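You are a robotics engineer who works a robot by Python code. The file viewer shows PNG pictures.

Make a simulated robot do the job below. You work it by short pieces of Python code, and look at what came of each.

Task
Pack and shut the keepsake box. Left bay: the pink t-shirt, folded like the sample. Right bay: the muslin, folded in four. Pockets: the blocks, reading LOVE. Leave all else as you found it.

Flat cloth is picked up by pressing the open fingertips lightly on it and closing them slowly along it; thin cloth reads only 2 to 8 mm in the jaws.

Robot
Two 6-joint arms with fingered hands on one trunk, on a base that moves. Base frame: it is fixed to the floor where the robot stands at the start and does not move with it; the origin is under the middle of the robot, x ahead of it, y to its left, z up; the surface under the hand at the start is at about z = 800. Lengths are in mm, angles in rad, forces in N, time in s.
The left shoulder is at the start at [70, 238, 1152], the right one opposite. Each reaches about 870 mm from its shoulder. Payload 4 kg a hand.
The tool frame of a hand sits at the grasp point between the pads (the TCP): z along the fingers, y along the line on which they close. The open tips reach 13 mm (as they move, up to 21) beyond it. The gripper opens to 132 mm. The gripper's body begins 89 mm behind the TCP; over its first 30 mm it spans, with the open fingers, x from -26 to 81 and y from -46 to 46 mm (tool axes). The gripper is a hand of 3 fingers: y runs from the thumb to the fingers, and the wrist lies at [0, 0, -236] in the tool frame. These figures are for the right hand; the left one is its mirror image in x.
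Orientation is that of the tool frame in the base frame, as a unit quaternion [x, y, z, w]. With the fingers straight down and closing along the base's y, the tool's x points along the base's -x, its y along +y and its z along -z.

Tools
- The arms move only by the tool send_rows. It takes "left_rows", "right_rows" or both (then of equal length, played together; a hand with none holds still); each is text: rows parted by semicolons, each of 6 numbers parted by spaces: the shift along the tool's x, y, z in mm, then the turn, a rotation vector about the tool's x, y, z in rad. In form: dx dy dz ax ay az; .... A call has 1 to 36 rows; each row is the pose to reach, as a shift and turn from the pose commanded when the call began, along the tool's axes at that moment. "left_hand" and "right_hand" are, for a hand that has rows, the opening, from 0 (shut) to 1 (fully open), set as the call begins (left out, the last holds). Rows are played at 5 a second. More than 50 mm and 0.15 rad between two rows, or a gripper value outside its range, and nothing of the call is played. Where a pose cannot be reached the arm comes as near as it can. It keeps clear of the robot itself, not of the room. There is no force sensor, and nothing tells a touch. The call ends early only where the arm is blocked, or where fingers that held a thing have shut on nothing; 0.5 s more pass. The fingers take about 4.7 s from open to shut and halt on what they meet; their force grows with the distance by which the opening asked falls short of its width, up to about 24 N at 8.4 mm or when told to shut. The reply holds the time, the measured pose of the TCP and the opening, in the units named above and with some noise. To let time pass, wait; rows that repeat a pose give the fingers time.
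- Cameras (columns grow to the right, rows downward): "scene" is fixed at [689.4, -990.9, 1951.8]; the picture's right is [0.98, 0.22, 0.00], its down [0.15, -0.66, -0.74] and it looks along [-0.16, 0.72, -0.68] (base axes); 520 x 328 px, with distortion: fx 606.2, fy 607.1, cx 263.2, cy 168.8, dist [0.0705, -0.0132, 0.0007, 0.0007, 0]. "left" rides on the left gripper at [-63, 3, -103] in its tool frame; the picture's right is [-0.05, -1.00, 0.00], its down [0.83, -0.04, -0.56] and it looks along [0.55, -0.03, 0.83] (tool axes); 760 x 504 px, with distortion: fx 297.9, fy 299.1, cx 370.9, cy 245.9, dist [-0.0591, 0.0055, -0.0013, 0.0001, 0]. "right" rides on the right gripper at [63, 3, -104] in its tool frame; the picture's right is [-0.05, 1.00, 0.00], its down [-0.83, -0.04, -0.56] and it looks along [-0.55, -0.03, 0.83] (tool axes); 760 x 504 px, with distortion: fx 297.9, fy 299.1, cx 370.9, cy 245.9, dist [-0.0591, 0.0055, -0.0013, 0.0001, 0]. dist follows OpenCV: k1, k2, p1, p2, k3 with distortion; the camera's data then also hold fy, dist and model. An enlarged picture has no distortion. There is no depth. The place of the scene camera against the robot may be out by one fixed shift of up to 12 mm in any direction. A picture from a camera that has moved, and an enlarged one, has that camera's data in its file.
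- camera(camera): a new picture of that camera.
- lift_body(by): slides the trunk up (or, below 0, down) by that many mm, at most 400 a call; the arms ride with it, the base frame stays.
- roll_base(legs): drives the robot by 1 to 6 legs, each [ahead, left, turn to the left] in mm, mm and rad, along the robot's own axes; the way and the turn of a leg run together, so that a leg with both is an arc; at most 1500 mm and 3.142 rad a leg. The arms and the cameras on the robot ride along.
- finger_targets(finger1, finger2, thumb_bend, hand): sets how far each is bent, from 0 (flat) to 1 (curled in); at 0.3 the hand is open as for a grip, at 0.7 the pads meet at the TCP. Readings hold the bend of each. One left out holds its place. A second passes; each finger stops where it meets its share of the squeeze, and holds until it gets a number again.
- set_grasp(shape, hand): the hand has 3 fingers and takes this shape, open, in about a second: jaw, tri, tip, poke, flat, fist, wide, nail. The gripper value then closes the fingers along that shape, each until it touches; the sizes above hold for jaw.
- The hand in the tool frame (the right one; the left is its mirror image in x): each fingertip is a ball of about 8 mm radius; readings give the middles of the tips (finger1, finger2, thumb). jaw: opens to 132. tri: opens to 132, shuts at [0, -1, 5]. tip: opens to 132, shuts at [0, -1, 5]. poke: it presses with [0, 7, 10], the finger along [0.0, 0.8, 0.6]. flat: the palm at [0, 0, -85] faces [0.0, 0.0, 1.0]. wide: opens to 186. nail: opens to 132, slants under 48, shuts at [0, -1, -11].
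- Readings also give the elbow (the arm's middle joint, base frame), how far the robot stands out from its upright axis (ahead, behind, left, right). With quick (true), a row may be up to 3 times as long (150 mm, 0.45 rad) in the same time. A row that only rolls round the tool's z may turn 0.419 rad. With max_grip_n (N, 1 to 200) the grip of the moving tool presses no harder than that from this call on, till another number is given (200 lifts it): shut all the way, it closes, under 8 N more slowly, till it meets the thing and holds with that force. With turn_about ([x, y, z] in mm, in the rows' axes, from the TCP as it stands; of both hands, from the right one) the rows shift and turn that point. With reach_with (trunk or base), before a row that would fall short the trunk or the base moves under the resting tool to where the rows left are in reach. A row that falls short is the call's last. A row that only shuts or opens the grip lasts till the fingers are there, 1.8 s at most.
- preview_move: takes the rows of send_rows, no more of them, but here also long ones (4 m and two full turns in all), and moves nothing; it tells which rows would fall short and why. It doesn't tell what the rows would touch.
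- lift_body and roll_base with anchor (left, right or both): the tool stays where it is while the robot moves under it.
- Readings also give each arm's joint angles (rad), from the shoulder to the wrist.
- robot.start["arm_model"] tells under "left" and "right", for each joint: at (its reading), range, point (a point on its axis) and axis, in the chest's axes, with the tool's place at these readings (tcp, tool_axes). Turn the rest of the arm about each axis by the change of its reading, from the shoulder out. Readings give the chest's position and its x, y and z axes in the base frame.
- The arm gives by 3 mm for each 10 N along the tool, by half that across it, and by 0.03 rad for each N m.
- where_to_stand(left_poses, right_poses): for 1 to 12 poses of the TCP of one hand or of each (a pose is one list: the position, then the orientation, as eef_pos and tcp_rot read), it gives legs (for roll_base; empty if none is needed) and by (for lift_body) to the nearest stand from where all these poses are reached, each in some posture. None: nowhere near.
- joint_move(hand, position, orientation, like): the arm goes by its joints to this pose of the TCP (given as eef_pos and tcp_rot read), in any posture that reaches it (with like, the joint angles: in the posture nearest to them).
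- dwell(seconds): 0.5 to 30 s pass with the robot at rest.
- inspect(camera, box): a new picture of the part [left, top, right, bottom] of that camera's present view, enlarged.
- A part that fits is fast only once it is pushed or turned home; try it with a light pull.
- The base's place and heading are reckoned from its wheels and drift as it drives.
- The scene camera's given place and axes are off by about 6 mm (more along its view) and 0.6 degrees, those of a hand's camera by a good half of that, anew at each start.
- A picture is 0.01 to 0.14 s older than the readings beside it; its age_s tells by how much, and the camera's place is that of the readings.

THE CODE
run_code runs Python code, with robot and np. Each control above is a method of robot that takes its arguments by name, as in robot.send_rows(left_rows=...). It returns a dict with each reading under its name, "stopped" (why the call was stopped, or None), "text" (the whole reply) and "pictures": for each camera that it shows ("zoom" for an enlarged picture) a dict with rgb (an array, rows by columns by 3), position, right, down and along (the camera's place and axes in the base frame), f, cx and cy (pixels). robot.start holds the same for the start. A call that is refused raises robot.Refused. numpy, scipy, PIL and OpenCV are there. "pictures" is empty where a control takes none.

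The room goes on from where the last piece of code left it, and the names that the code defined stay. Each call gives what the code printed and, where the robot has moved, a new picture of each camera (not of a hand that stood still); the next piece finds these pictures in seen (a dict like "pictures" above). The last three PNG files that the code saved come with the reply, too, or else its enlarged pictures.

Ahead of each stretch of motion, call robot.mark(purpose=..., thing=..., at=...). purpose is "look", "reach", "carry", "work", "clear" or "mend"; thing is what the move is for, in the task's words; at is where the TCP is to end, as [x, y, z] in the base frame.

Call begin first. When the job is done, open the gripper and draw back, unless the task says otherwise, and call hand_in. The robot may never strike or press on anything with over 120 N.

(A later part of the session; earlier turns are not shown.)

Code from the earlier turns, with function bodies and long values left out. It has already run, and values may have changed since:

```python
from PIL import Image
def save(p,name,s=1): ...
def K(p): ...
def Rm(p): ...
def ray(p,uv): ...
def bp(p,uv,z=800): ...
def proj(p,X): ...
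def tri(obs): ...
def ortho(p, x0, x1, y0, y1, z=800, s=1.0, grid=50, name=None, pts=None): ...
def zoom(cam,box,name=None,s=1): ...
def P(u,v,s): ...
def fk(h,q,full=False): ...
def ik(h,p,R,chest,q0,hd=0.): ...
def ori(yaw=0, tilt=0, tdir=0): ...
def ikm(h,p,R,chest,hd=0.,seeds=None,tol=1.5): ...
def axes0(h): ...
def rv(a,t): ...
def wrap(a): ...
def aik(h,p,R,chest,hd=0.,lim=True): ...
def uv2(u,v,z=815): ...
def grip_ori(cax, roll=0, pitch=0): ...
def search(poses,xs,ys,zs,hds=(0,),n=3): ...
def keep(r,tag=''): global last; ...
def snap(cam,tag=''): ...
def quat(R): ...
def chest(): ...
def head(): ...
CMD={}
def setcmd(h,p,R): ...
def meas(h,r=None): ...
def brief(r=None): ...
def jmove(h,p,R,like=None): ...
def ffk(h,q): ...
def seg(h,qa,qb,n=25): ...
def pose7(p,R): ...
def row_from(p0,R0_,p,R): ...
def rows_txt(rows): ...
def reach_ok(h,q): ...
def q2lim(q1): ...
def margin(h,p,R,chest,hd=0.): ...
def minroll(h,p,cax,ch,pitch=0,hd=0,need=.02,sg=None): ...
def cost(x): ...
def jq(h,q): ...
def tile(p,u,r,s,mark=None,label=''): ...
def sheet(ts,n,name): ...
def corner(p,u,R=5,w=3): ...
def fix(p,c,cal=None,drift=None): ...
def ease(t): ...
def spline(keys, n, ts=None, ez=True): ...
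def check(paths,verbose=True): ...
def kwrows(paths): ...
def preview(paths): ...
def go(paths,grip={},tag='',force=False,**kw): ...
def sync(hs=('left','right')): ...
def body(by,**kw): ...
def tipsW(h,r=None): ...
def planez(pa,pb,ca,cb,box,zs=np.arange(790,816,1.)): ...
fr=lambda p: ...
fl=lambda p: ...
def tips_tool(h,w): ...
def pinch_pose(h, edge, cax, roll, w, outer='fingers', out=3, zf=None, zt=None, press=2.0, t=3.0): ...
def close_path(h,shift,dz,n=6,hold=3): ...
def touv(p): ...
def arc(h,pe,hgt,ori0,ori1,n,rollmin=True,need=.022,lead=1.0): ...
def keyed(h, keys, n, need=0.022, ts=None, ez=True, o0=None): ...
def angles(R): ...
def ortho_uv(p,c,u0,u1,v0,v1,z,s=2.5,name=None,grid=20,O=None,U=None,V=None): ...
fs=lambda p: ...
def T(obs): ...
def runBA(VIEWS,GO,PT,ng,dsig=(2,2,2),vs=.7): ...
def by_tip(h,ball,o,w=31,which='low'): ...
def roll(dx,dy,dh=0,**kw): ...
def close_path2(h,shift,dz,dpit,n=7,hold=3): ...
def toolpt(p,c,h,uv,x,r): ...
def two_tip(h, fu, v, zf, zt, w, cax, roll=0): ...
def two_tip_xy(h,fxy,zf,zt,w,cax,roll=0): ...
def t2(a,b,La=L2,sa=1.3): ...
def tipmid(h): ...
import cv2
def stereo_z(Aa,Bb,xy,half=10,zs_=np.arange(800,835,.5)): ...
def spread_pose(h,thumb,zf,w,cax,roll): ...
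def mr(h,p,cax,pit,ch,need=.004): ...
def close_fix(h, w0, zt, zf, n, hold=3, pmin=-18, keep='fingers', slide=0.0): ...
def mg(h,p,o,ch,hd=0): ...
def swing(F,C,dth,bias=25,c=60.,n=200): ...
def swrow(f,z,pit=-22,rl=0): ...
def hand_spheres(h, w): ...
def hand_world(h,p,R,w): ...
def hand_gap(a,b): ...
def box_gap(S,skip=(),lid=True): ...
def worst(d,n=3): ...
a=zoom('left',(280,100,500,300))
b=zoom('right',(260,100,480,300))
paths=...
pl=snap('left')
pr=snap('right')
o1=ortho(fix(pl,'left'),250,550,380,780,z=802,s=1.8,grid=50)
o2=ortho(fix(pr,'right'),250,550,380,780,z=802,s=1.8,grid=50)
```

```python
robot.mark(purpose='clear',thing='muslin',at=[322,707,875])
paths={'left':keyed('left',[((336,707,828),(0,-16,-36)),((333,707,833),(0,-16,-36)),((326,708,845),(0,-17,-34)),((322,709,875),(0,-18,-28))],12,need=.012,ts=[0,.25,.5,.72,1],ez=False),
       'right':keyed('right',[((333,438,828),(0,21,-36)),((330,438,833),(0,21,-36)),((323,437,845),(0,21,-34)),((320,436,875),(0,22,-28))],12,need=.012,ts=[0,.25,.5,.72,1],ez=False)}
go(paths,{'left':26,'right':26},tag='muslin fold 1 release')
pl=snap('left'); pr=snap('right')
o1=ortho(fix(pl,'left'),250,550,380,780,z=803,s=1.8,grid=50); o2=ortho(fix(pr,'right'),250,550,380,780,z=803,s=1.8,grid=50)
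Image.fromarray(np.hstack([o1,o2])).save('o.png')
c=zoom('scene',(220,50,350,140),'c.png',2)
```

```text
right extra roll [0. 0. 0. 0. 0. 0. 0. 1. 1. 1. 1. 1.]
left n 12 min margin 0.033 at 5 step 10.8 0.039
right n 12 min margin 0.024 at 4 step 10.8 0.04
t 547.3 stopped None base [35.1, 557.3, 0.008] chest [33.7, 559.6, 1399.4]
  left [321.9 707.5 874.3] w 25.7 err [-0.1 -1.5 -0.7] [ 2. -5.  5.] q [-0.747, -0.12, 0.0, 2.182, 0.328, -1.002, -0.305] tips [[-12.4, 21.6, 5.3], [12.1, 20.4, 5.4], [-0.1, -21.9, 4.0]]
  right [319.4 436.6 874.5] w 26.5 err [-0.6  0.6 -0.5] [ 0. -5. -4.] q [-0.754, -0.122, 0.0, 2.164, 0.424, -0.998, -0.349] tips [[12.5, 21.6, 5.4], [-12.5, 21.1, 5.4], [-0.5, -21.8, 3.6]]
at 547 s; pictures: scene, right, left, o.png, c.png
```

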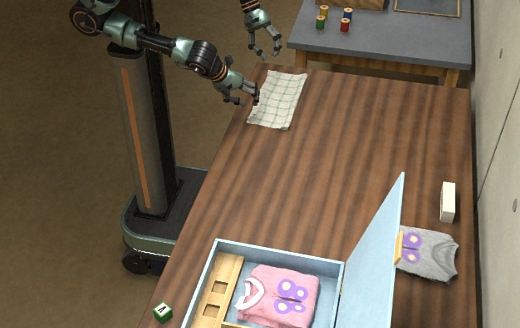

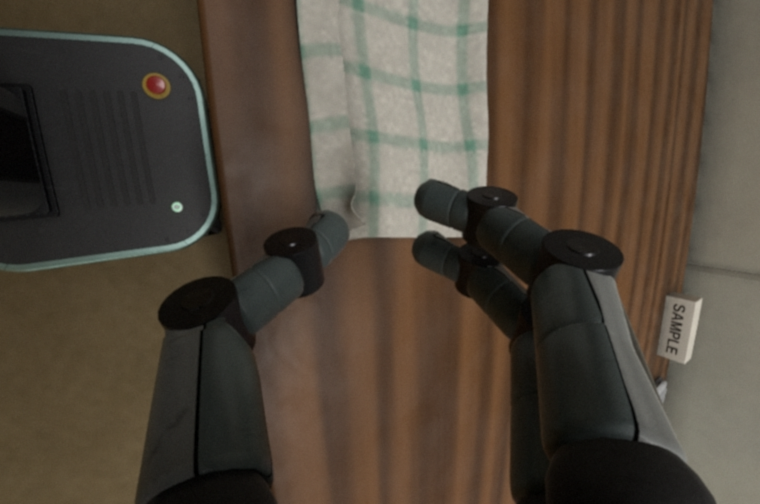

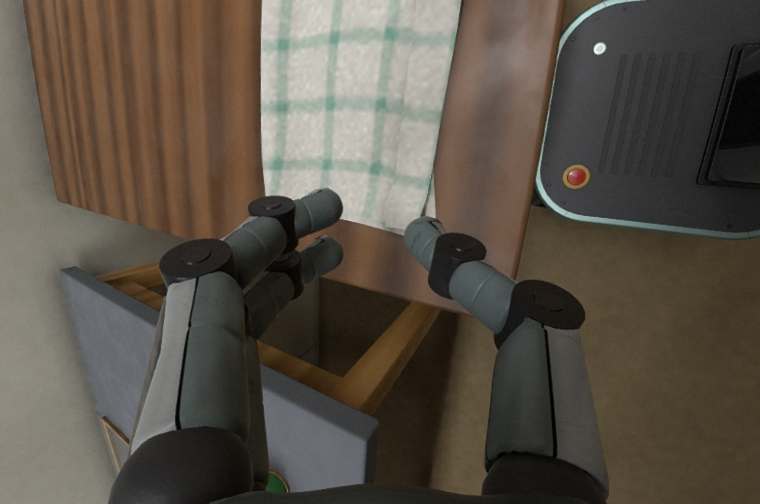

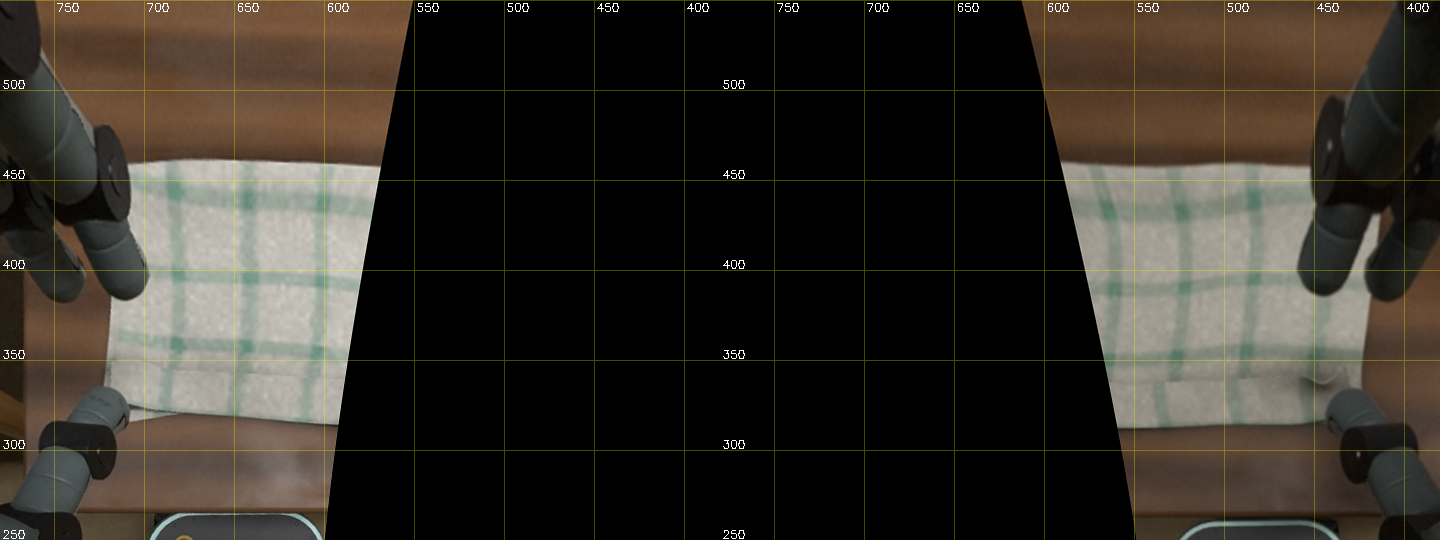

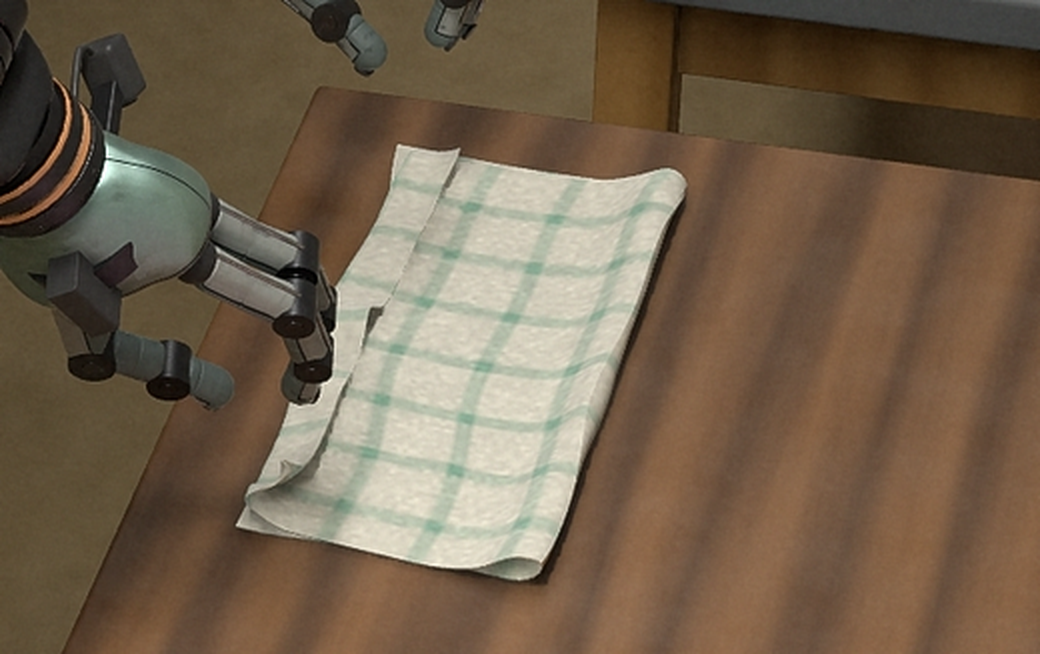

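```python
a=zoom('left',(300,60,520,260)); b=zoom('right',(260,60,480,260))
Image.fromarray(np.hstack([a['rgb'],b['rgb']])).save('z.png')
c=zoom('scene',(243,105,303,135),'c.png',2)
d=zoom('scene',(255,62,315,92),'d.png',2)
```

```text
at 547 s; pictures: z.png, c.png, d.png
```

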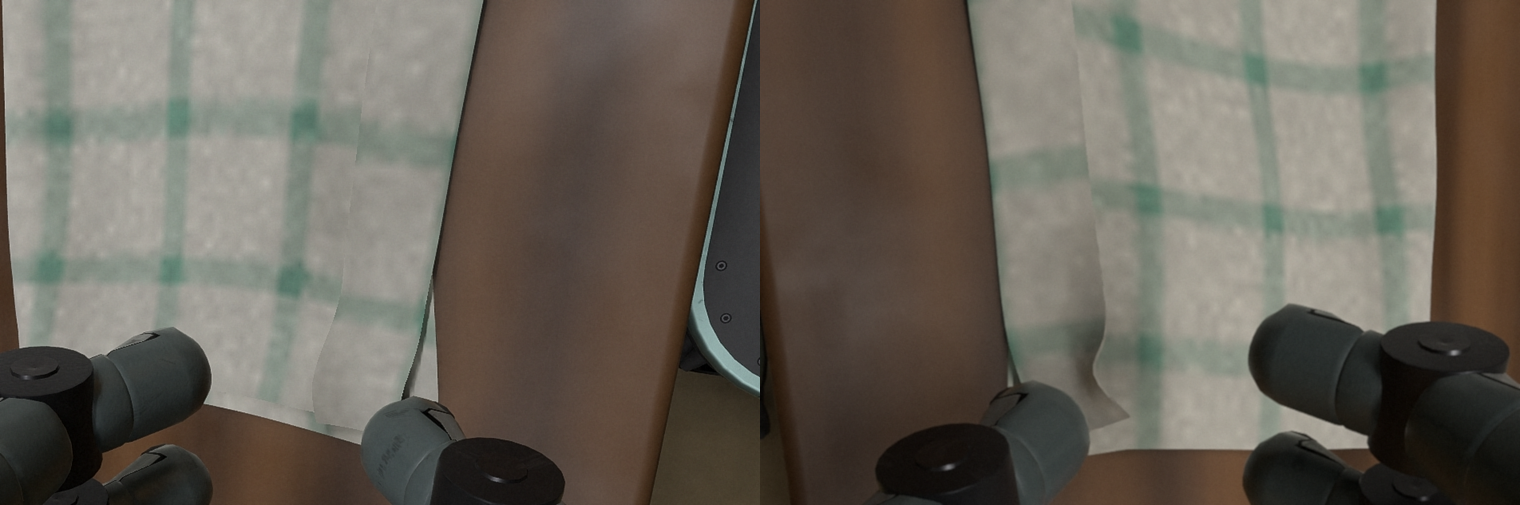

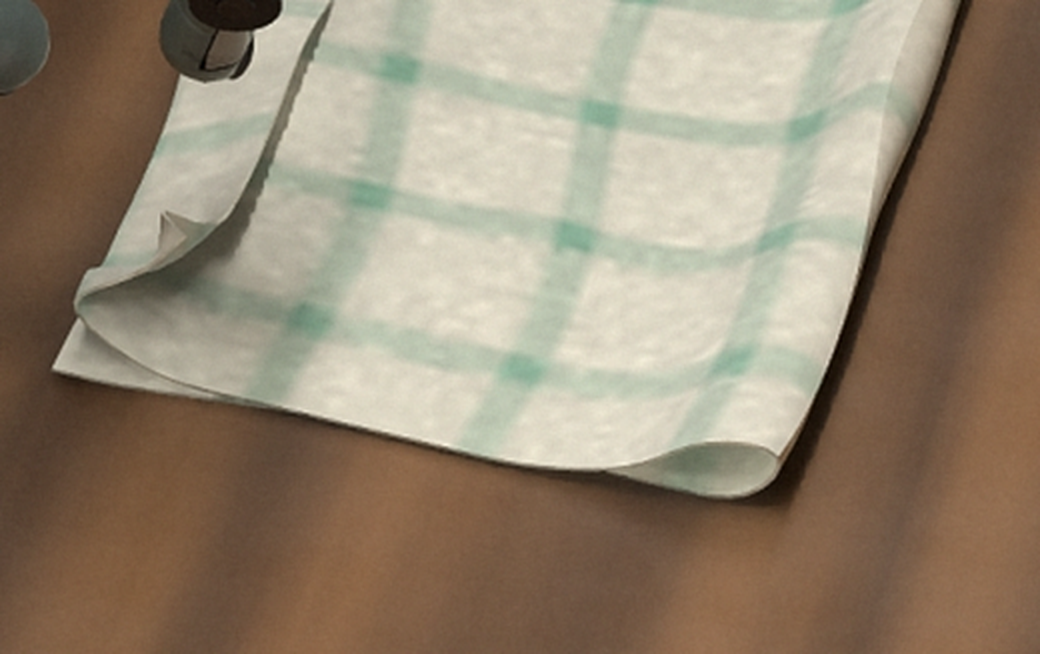

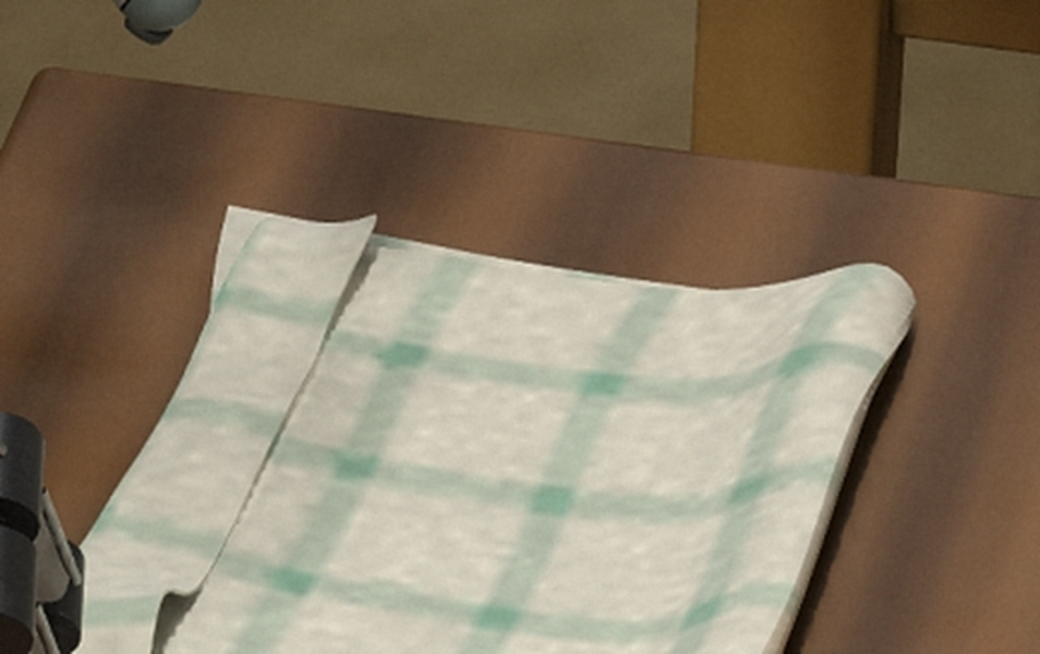

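```python
cf=fix(c,'scene'); bf=fix(b,'right'); af=fix(a,'left'); df=fix(d,'scene')
print('corner',tri([(cf,(163/2,213/2)),(bf,(370,417))]))
print('bottom corner A',bp(cf,(53/2,371/2),802), 'apex',bp(cf,(77/2,308/2),812))
# edge of the flap in the right camera, as lines in the scene zoom
im=cv2.resize(c['rgb'],None,fx=2,fy=2,interpolation=cv2.INTER_CUBIC)
for uv in [(370,417),(335,372),(345,320),(338,230),(322,100),(314,5)]:
    for z in range(804,836,4):
        X=bp(bf,uv,z); u=proj(cf,np.array([X]))[0]*2; cv2.circle(im,(int(u[0]),int(u[1])),2,(255,0,0) if z%16==4 else (0,0,255),-1)
    print(uv,bp(bf,uv,804),bp(bf,uv,820))
Image.fromarray(im).save('c.png')
```

```text
corner (array([330.99, 434.81, 831.61]), [2.086771629164134, 2.086771629164257])
bottom corner A [311.95 421.36 802.  ] apex [314.95 427.52 812.  ]
(370, 417) [346.33 431.92 804.  ] [338.63 434.1  820.  ]
(335, 372) [337.14 444.52 804.  ] [330.27 445.55 820.  ]
(345, 320) [340.88 457.44 804.  ] [333.67 457.29 820.  ]
(338, 230) [340.54 479.49 804.  ] [333.36 477.31 820.  ]
(322, 100) [338.53 509.45 804.  ] [331.54 504.53 820.  ]
(314, 5) [338.09 530.12 804.  ] [331.14 523.31 820.  ]
at 547 s; pictures: c.png
```

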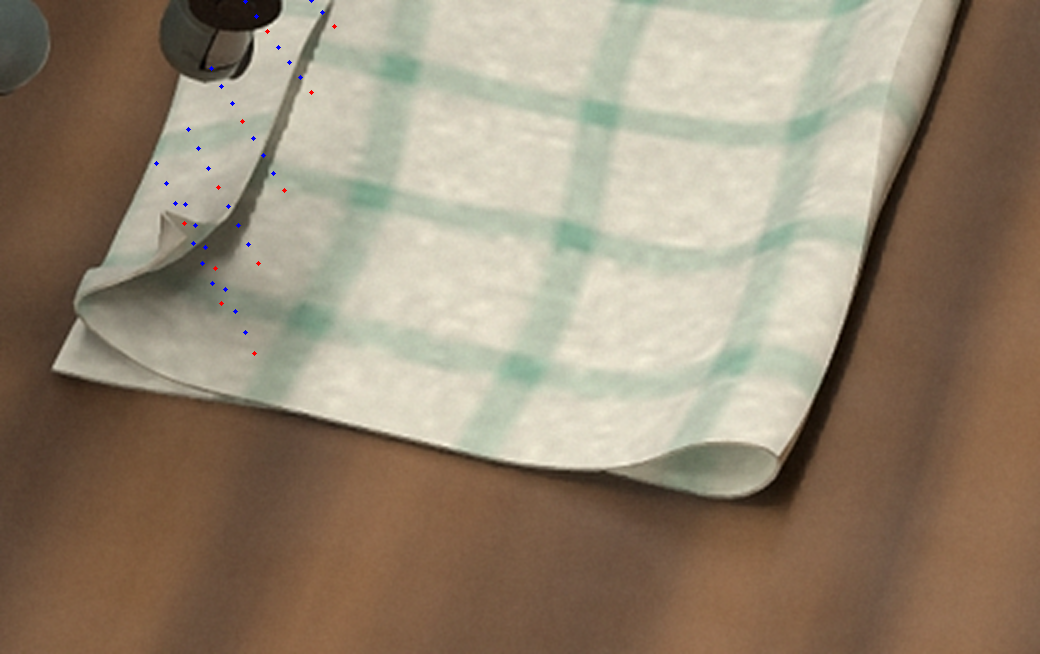

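```python
ch=np.array(chest())
for pit in (0,8,15):
    print(pit,[mr('right',(x,y,822),0,pit,ch,need=.015) for x,y in ((340,425),(300,428),(290,450),(290,480),(290,500))])
def by_ball(h,ball,o,w,i):
    R=grip_ori(*o); Q=tips_tool(h,w)@R.T
    return (np.array(ball,float)-Q[i],o)
for o in [(0,20,10),(-20,22,10),(-20,28,12)]:
    p,_=by_ball('right',(336,438,819),o,26,0); print(o,p,tips_tool('right',26)@grip_ori(*o).T+p)
```

```text
0 [17, 19, 24, 32, 37]
8 [16, 18, 23, 31, 36]
15 [15, 17, 22, 30, 35]
(0, 20, 10) [315.21 425.05 823.17] [[336.   438.   819.  ]
 [334.57 415.45 810.92]
 [292.38 426.45 823.29]]
(-20, 22, 10) [311.96 432.96 822.73] [[336.   438.   819.  ]
 [326.92 417.62 810.15]
 [291.04 442.21 822.89]]
(-20, 28, 12) [311.85 433.07 822.13] [[336.   438.   819.  ]
 [326.55 418.89 807.98]
 [291.12 442.66 823.27]]
at 547 s; pictures: none, as the robot has not moved
```

```python
h='right'; w=60
K=[by_ball(h,(372,434,850),(-5,21,-3),w,0),by_ball(h,(364,436,822),(-10,19,8),w,0),by_ball(h,(340,437,820),(-10,19,8),w,0),by_ball(h,(323,439,824),(-10,20,8),w,0),by_ball(h,(311,448,825.5),(-8,22,8),w,0),by_ball(h,(308,480,827),(-4,28,8),w,0),by_ball(h,(308,505,829),(0,34,8),w,0)]
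ts=np.array([0,5,9,12,14,16,19,22])/22
pr_=keyed(h,K,22,need=.012,ts=ts,ez=False)
for p,R in pr_: print((tips_tool(h,w)@R.T+p).round(0).ravel())
pl_=keyed('left',[by_ball('left',(400,682,855),(0,-22,12),26,1)],12,need=.012); pl_=pl_+[pl_[-1]]*10
print(preview({'left':pl_,'right':pr_}),min(hand_gap(hand_world('left',*a_,26),hand_world('right',*b_,60)) for a_,b_ in zip(pl_,pr_)))
```

```text
right extra roll [0. 0. 0. 0. 0. 0. 0. 0. 0. 0. 0. 0. 0. 0. 0. 0. 0. 1. 1. 1. 1. 0.]
[360. 444. 884. 363. 422. 875. 289. 434. 851.]
[365. 441. 875. 367. 418. 866. 291. 432. 849.]
[369. 437. 866. 370. 415. 857. 293. 430. 847.]
[371. 435. 858. 371. 413. 849. 294. 429. 845.]
[372. 434. 850. 370. 412. 841. 294. 429. 842.]
[372. 434. 842. 369. 411. 833. 293. 431. 839.]
[370. 434. 833. 366. 412. 825. 291. 434. 835.]
[367. 435. 826. 363. 413. 818. 289. 437. 832.]
[364. 436. 822. 359. 414. 814. 286. 438. 830.]
[358. 436. 821. 353. 414. 813. 280. 438. 829.]
[349. 437. 820. 344. 414. 813. 271. 439. 828.]
[340. 437. 820. 335. 415. 812. 262. 439. 828.]
[331. 438. 822. 326. 416. 814. 253. 440. 829.]
[323. 439. 824. 318. 417. 816. 245. 441. 831.]
[316. 442. 825. 311. 420. 816. 237. 444. 832.]
[311. 448. 826. 307. 426. 817. 233. 447. 833.]
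[310. 457. 826. 306. 435. 816. 231. 455. 833.]
[309. 469. 827. 305. 448. 816. 230. 465. 833.]
[308. 480. 827. 305. 459. 816. 230. 475. 833.]
[308. 489. 828. 305. 469. 816. 230. 482. 833.]
[308. 497. 828. 306. 477. 816. 230. 489. 833.]
[308. 505. 829. 306. 485. 816. 230. 495. 834.]
True 161.2
at 547 s; pictures: scene
```

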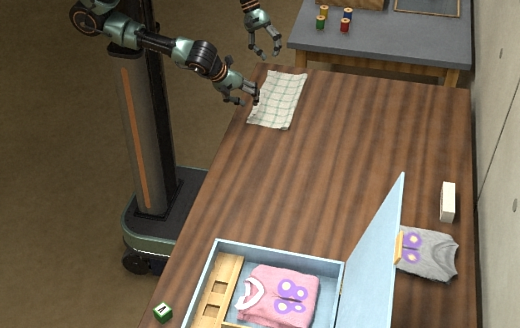

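```python
robot.mark(purpose='mend',thing='muslin',at=pr_[16][0].tolist())
rest_r=pr_[17:]
go({'left':pl_[:17],'right':pr_[:17]},{'right':60},tag='brush muslin hem')
print(tipsW('right'))
c=zoom('scene',(220,50,350,140),'c.png',2)
```

```text
left n 17 min margin 0.017 at 5 step 7.7 0.078
right n 17 min margin 0.042 at 16 step 9.2 0.107
t 551.7 stopped None base [35.1, 557.3, 0.008] chest [35.3, 559.7, 1399.4]
  left [381.1 672.  867.2] w 25.7 err [-0.04 -0.71 -1.05] [-1. -6.  2.] q [-0.077, -0.14, 0.0, 1.747, 0.255, -1.862, 0.084] tips [[-12.4, 21.6, 5.3], [12.1, 20.4, 5.4], [-0.1, -21.9, 4.0]]
  right [271.4 449.8 829.3] w 59.7 err [ 1.02  1.28 -1.63] [ 2. -0. -6.] q [-0.506, -0.113, 0.0, 1.974, 0.332, -1.562, 0.094] tips [[12.2, 38.3, 5.5], [-11.8, 37.8, 5.3], [0.0, -38.6, 4.2]]
[[310.69 458.39 823.94]
 [306.15 436.8  814.48]
 [233.15 456.29 830.87]]
at 552 s; pictures: scene, right, left, c.png
```

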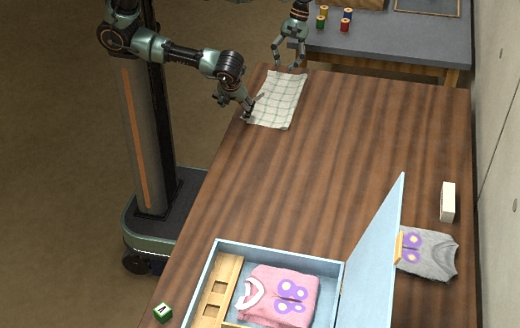

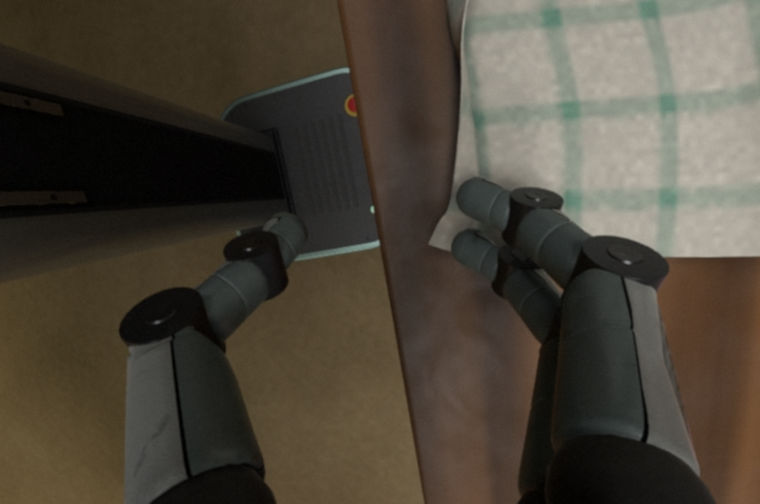

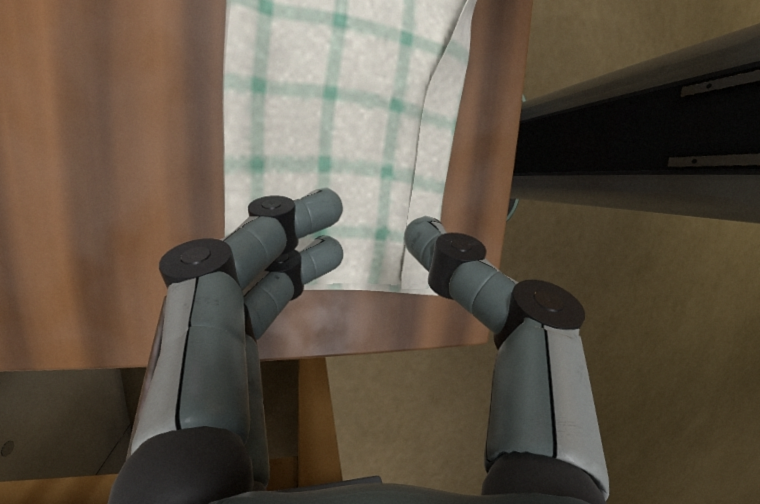

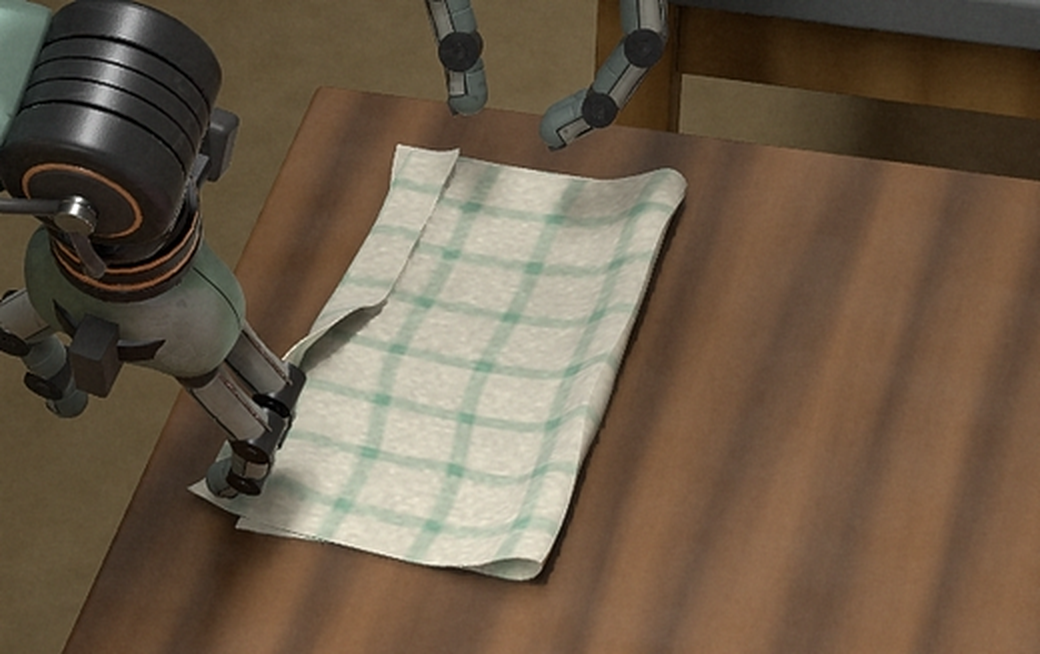

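```python
h='right'; w=60
K=[by_ball(h,(308,465,816),(-3,29,8),w,1),by_ball(h,(308,495,816),(0,36,8),w,1),by_ball(h,(308,522,816),(0,42,8),w,1)]
pr_=keyed(h,K,9,need=.008)
for p,R in pr_: print((tips_tool(h,w)@R.T+p).round(0).ravel(),hand_world(h,p,R,w)[:,2].min())
print(min(hand_gap(hand_world('left',*CMD['left'],26),hand_world('right',*b_,60)) for b_ in pr_))
S=hand_world(h,*pr_[-1],w); print((S[:,2]-S[:,3]).min())
go({'right':pr_},tag='brush muslin hem 2')
print(tipsW('right'))
c=zoom('scene',(220,50,350,140),'c.png',2); pl=snap('left'); save(pl,'l.png')
```

```text
right extra roll [0. 0. 1. 1. 1. 1. 2. 2. 2.]
[310. 463. 826. 306. 441. 816. 232. 460. 833.] 816.2308317584395
[310. 471. 827. 307. 450. 816. 232. 467. 833.] 816.0828766890355
[311. 482. 827. 308. 461. 816. 233. 476. 833.] 815.93522492289
[311. 494. 828. 308. 474. 816. 232. 486. 834.] 815.8252921482705
[310. 506. 829. 308. 486. 816. 232. 496. 834.] 815.8313985630562
[310. 517. 831. 308. 498. 816. 232. 507. 835.] 815.8331469347481
[310. 527. 831. 308. 509. 816. 232. 517. 835.] 815.8196117203295
[310. 535. 832. 308. 517. 816. 232. 525. 835.] 815.8042257977677
[310. 540. 832. 308. 522. 816. 232. 530. 835.] 815.8121574898685
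127.8
807.3121574898685
right n 9 min margin 0.015 at 8 step 11.1 0.059
t 554.0 stopped None base [35.1, 557.3, 0.008] chest [35.3, 559.9, 1399.4]
  left [381.  672.2 867. ] w 25.7 err [-0.14 -0.51 -1.25] [-1. -6.  2.] q [-0.077, -0.14, 0.0, 1.747, 0.257, -1.862, 0.084] tips [[-12.4, 21.6, 5.3], [12.1, 20.4, 5.4], [-0.1, -21.9, 4.0]]
  right [272.4 528.8 831. ] w 59.7 err [ 0.6   1.16 -1.87] [-4. -5. -2.] q [-0.454, -0.145, 0.0, 1.796, 0.63, -1.515, -0.08] tips [[12.2, 38.3, 5.5], [-11.8, 37.8, 5.3], [0.0, -38.6, 4.2]]
[[310.98 541.33 830.27]
 [308.23 523.87 814.03]
 [233.75 531.79 833.19]]
at 554 s; pictures: scene, right, c.png, l.png
```

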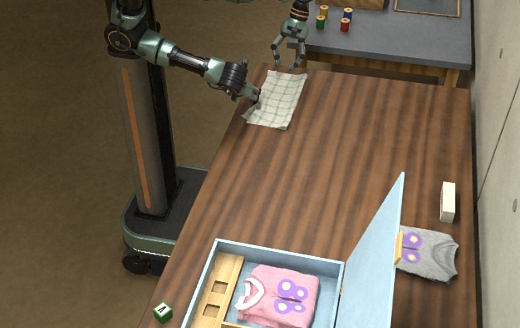

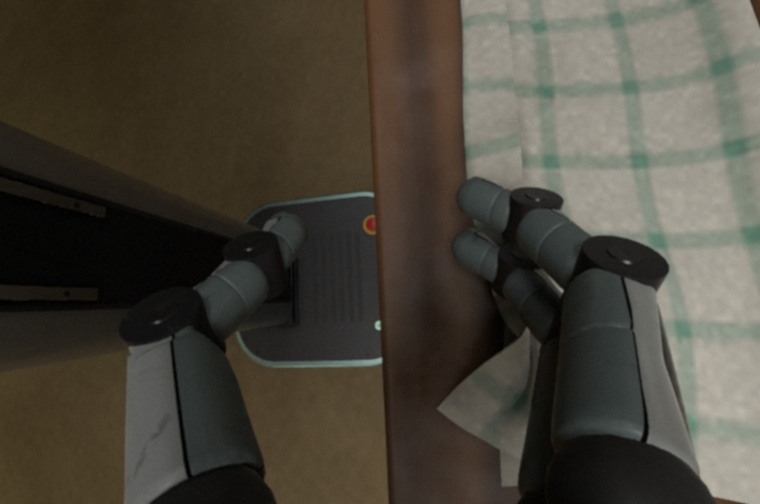

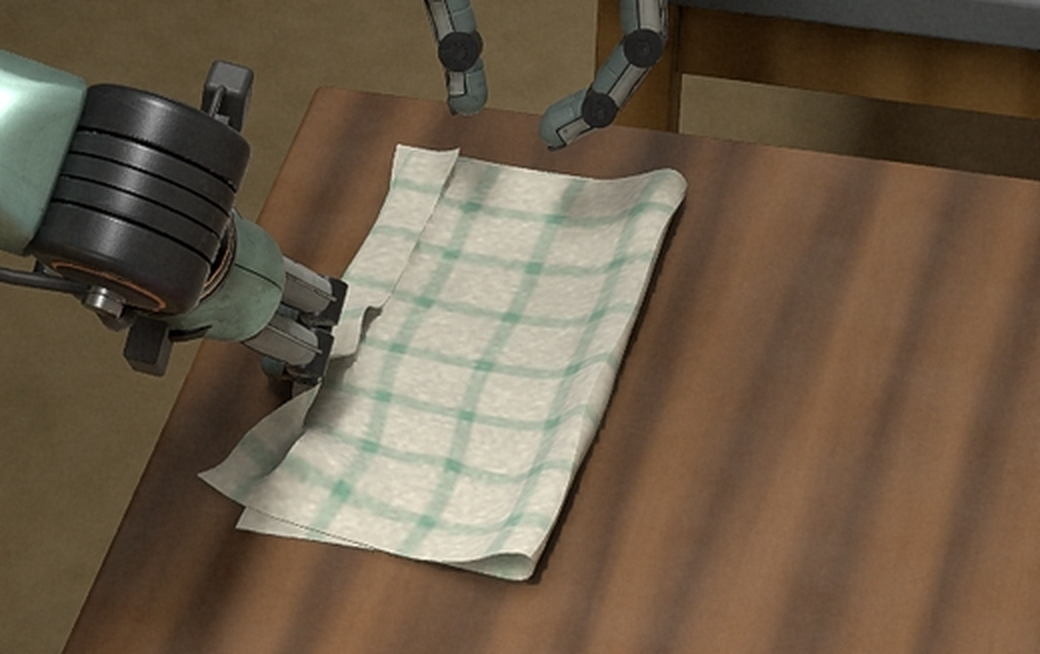

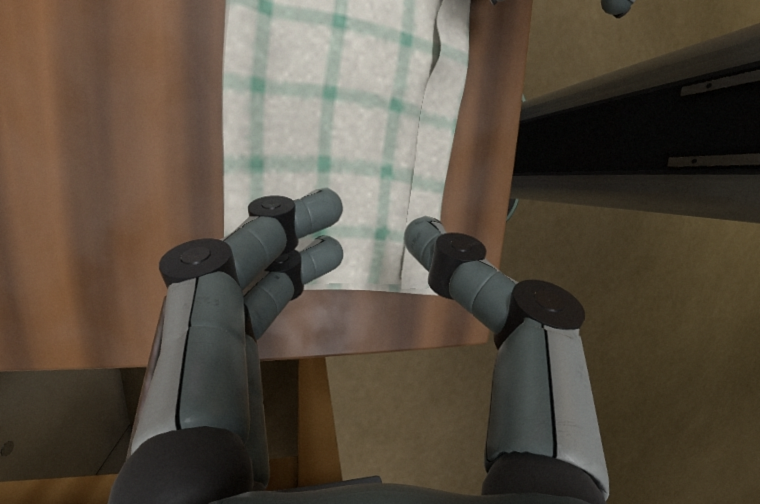

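```python
w=60
K=[by_ball('right',(303,515,835),(0,41,10),w,1),by_ball('right',(330,490,852),(0,35,14),w,1),by_ball('right',(398,468,832),(0,28,16),w,1),by_ball('right',(405,466,818),(0,27,16),w,1),by_ball('right',(405,466,811),(0,27,16),w,1)]
pr_=keyed('right',K,14,need=.01,ts=np.array([0,2.5,6,10,12,14])/14)
K=[by_ball('left',(404,680,830),(0,-22,12),w,1),by_ball('left',(405,680,818),(0,-22,12),w,1),by_ball('left',(405,680,811),(0,-22,12),w,1)]
pl_=keyed('left',K,14,need=.01,ts=np.array([0,9,12,14])/14)
for p,R in pr_: print((tips_tool('right',w)@R.T+p).round(0).ravel())
robot.mark(purpose='mend',thing='muslin',at=pr_[-1][0].tolist())
go({'left':pl_,'right':pr_},{'left':60},tag='on top layer')
for h in ('left','right'): print(tipsW(h))
c=zoom('scene',(220,50,350,140),'c.png',2)
```

```text
right extra roll [1. 2. 2. 2. 2. 2. 1. 1. 0. 0. 0. 0. 0. 0.]
[308. 539. 837. 306. 522. 820. 230. 530. 840.]
[306. 537. 842. 304. 520. 826. 229. 528. 847.]
[306. 534. 849. 303. 517. 832. 228. 525. 854.]
[307. 530. 855. 304. 512. 839. 230. 520. 862.]
[316. 521. 862. 313. 503. 847. 239. 511. 871.]
[330. 512. 866. 326. 493. 852. 253. 502. 878.]
[349. 503. 863. 346. 484. 850. 272. 493. 877.]
[377. 495. 855. 374. 475. 843. 301. 485. 870.]
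[398. 490. 845. 395. 469. 834. 322. 479. 862.]
[405. 488. 837. 402. 467. 826. 329. 477. 854.]
[408. 487. 829. 405. 466. 819. 332. 476. 846.]
[408. 487. 825. 405. 466. 815. 332. 476. 842.]
[408. 487. 823. 405. 466. 812. 332. 476. 839.]
[408. 487. 821. 405. 466. 811. 332. 476. 838.]
left n 14 min margin 0.021 at 4 step 5.0 0.0
right n 14 min margin 0.015 at 3 step 30.3 0.055
t 557.7 stopped None base [35.1, 557.3, 0.008] chest [36.0, 559.8, 1399.4]
  left [369.4 669.6 826.8] w 59.7 err [-0.11 -1.11 -0.98] [-1. -6.  2.] q [-0.106, -0.134, 0.0, 1.649, 0.253, -1.74, 0.047] tips [[-12.5, 37.5, 5.2], [12.2, 36.9, 4.9], [0.1, -38.7, 3.6]]
  right [371.1 474.7 830.1] w 59.7 err [ 0.12  0.23 -0.86] [-3. -3. -0.] q [-0.07, -0.119, 0.0, 1.588, 0.363, -1.763, 0.11] tips [[12.2, 38.3, 5.5], [-11.8, 37.8, 5.3], [0.0, -38.6, 4.2]]
[[406.13 656.14 819.08]
 [403.67 679.15 810.4 ]
 [330.82 668.26 831.33]]
[[408.13 488.02 820.24]
 [404.72 466.52 810.12]
 [332.94 476.64 837.02]]
at 558 s; pictures: scene, right, left, c.png
```

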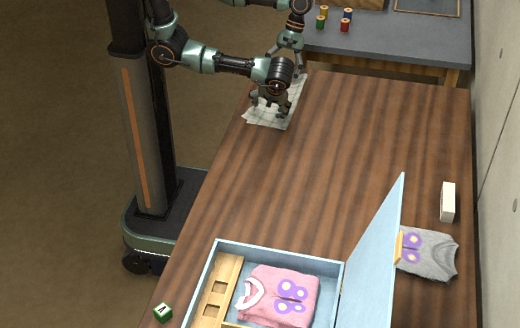

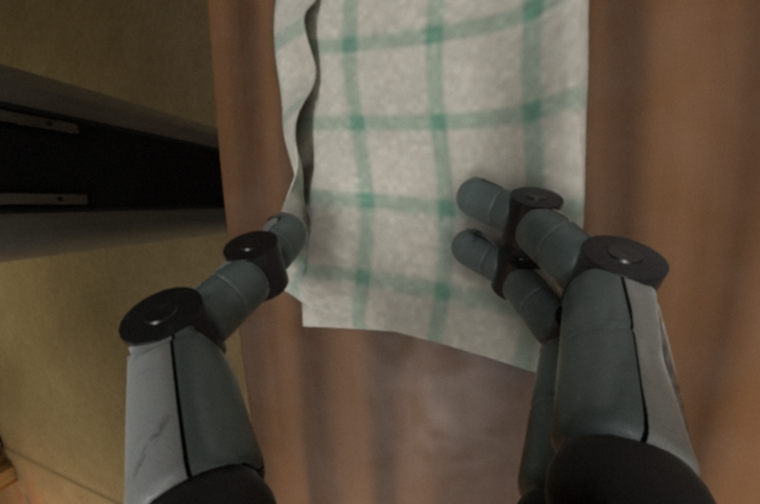

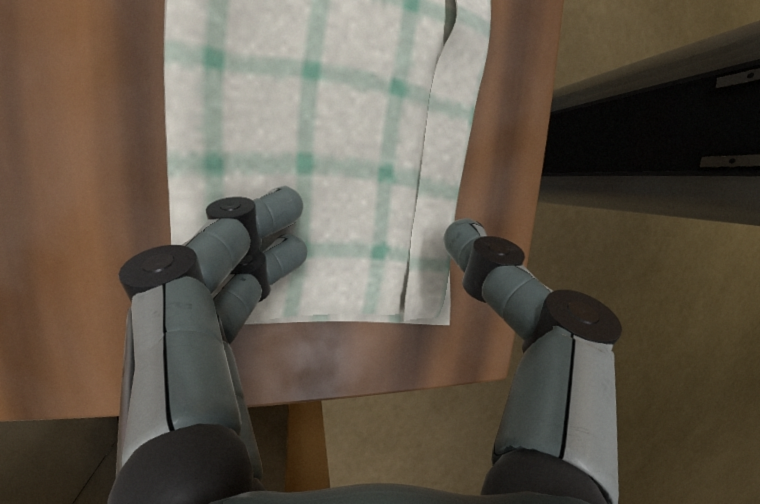

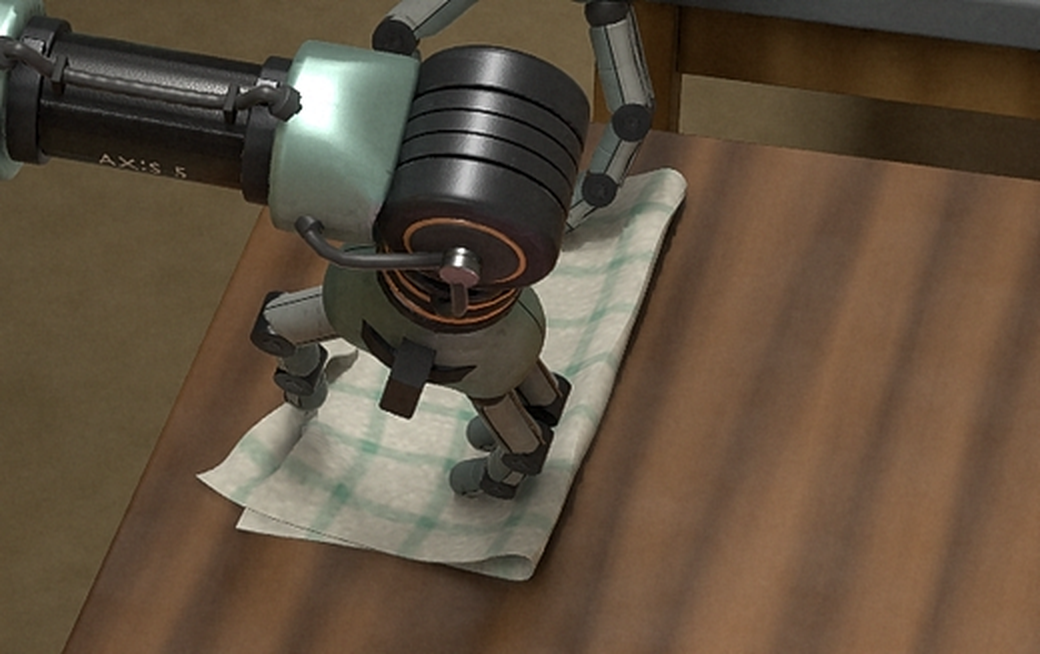

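```python
paths={}
for h,dz in (('left',-1.5),('right',-1.)):
    p,R=CMD[h]; paths[h]=[(p+[0,0,dz],R)]+[(p+[26*f,0,dz],R) for f in (.08,.24,.45,.68,.88,1)]
go(paths,tag='slide top layer')
for h in ('left','right'): print(tipsW(h))
c=zoom('scene',(220,50,350,140),'c.png',2)
pl=snap('left'); pr=snap('right')
o1=ortho(fix(pl,'left'),250,550,380,780,z=803,s=1.8,grid=50); o2=ortho(fix(pr,'right'),250,550,380,780,z=803,s=1.8,grid=50)
Image.fromarray(np.hstack([o1,o2])).save('o.png')
```

```text
left n 7 min margin 0.034 at 0 step 6.0 0.0
right n 7 min margin 0.039 at 0 step 6.0 0.0
t 559.6 stopped None base [35.1, 557.3, 0.008] chest [35.6, 559.7, 1399.4]
  left [396.1 669.5 826.6] w 59.7 err [ 0.59 -1.21  0.32] [-1. -6. -0.] q [-0.023, -0.124, 0.0, 1.564, 0.264, -1.733, 0.056] tips [[-12.5, 37.5, 5.2], [12.2, 36.9, 4.9], [0.1, -38.7, 3.6]]
  right [397.1 474.8 829.9] w 60.1 err [ 0.12  0.33 -0.06] [-3. -3. -0.] q [0.012, -0.11, 0.0, 1.499, 0.374, -1.754, 0.117] tips [[12.2, 38.3, 5.5], [-11.8, 37.8, 5.3], [0.0, -38.6, 4.2]]
[[432.79 655.94 818.9 ]
 [430.4  678.95 810.21]
 [357.52 668.27 831.11]]
[[434.13 488.12 820.04]
 [430.72 466.62 809.92]
 [358.94 476.74 836.82]]
at 560 s; pictures: scene, right, left, c.png, o.png
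```

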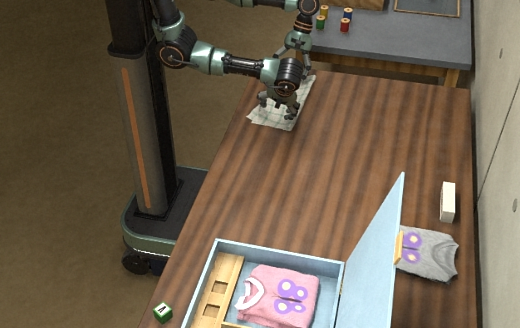

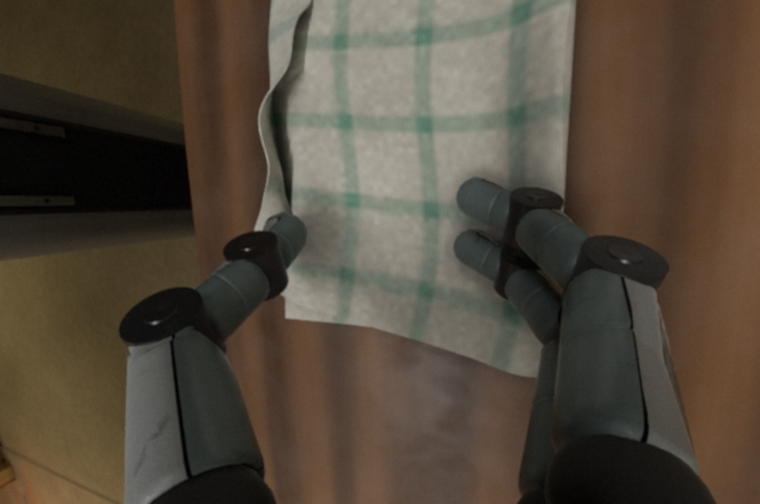

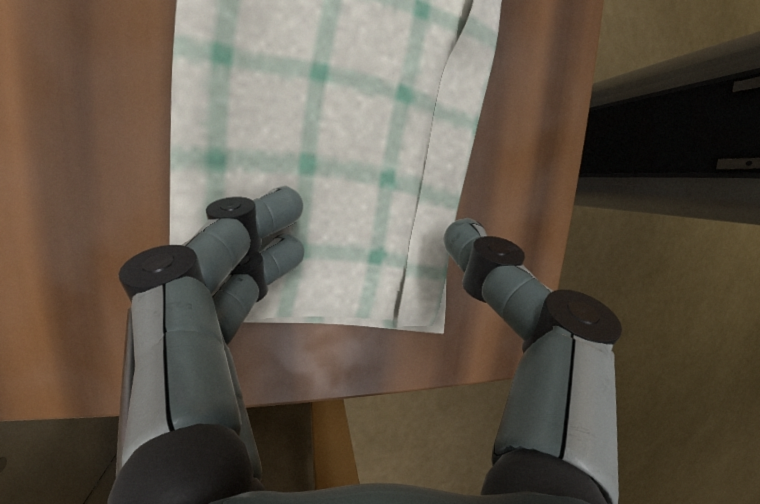

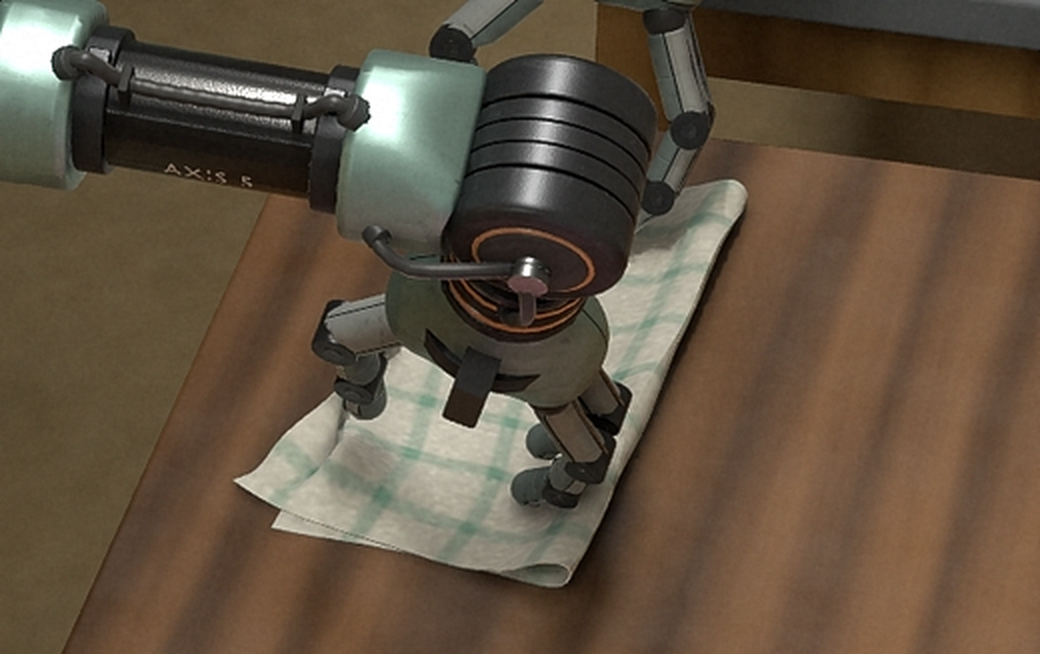

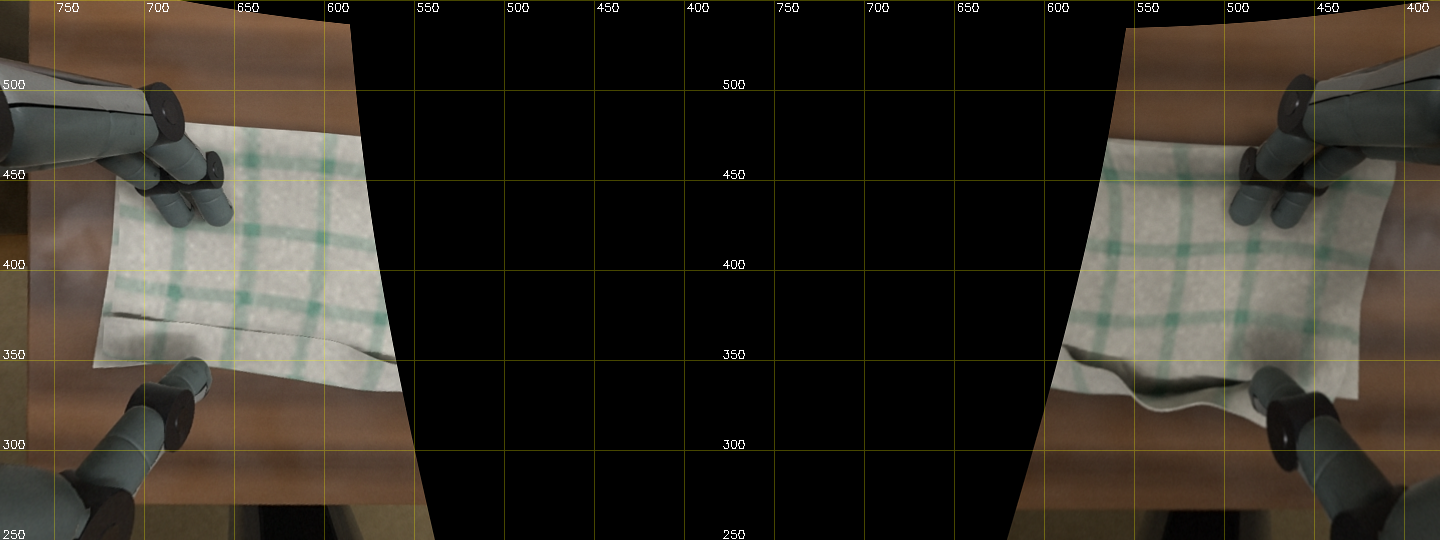

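```python
robot.mark(purpose='mend',thing='muslin',at=[338,488,872])
pr_=keyed('right',[((392,475,850),(0,28,13)),((360,482,868),(0,31,5)),((338,488,872),(0,33,0))],8,need=.01)
pl_=keyed('left',[((392,669,848),(0,-22,9)),((368,666,866),(0,-24,3)),((352,664,872),(0,-25,0))],8,need=.01)
go({'left':pl_,'right':pr_},{'left':36,'right':36},tag='over hem')
c=zoom('scene',(220,50,350,140),'c.png',2)
pl=snap('left'); pr=snap('right')
o1=ortho(fix(pl,'left'),250,550,380,780,z=803,s=1.8,grid=50); o2=ortho(fix(pr,'right'),250,550,380,780,z=803,s=1.8,grid=50)
Image.fromarray(np.hstack([o1,o2])).save('o.png')
```

```text
right extra roll [0. 0. 0. 0. 1. 1. 1. 1.]
left extra roll [0. 0. 0. 1. 1. 1. 1. 1.]
left n 8 min margin 0.015 at 7 step 12.0 0.045
right n 8 min margin 0.021 at 7 step 14.3 0.056
t 561.9 stopped None base [35.1, 557.3, 0.008] chest [34.8, 559.9, 1399.4]
  left [352.  663.4 870.9] w 36.3 err [ 0.  -0.6 -1.1] [-3.  2.  7.] q [-0.305, -0.147, 0.0, 1.96, 0.318, -1.669, -0.019] tips [[-12.2, 26.1, 5.3], [12.3, 26.4, 4.7], [-0.7, -26.5, 3.0]]
  right [337.4 488.5 871.5] w 36.7 err [-0.6  0.5 -0.5] [ 1. -0. -0.] q [-0.365, -0.133, 0.0, 1.955, 0.469, -1.606, -0.023] tips [[11.9, 25.2, 5.0], [-12.6, 26.0, 4.7], [0.2, -26.5, 3.8]]
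at 562 s; pictures: scene, right, left, c.png, o.png
```

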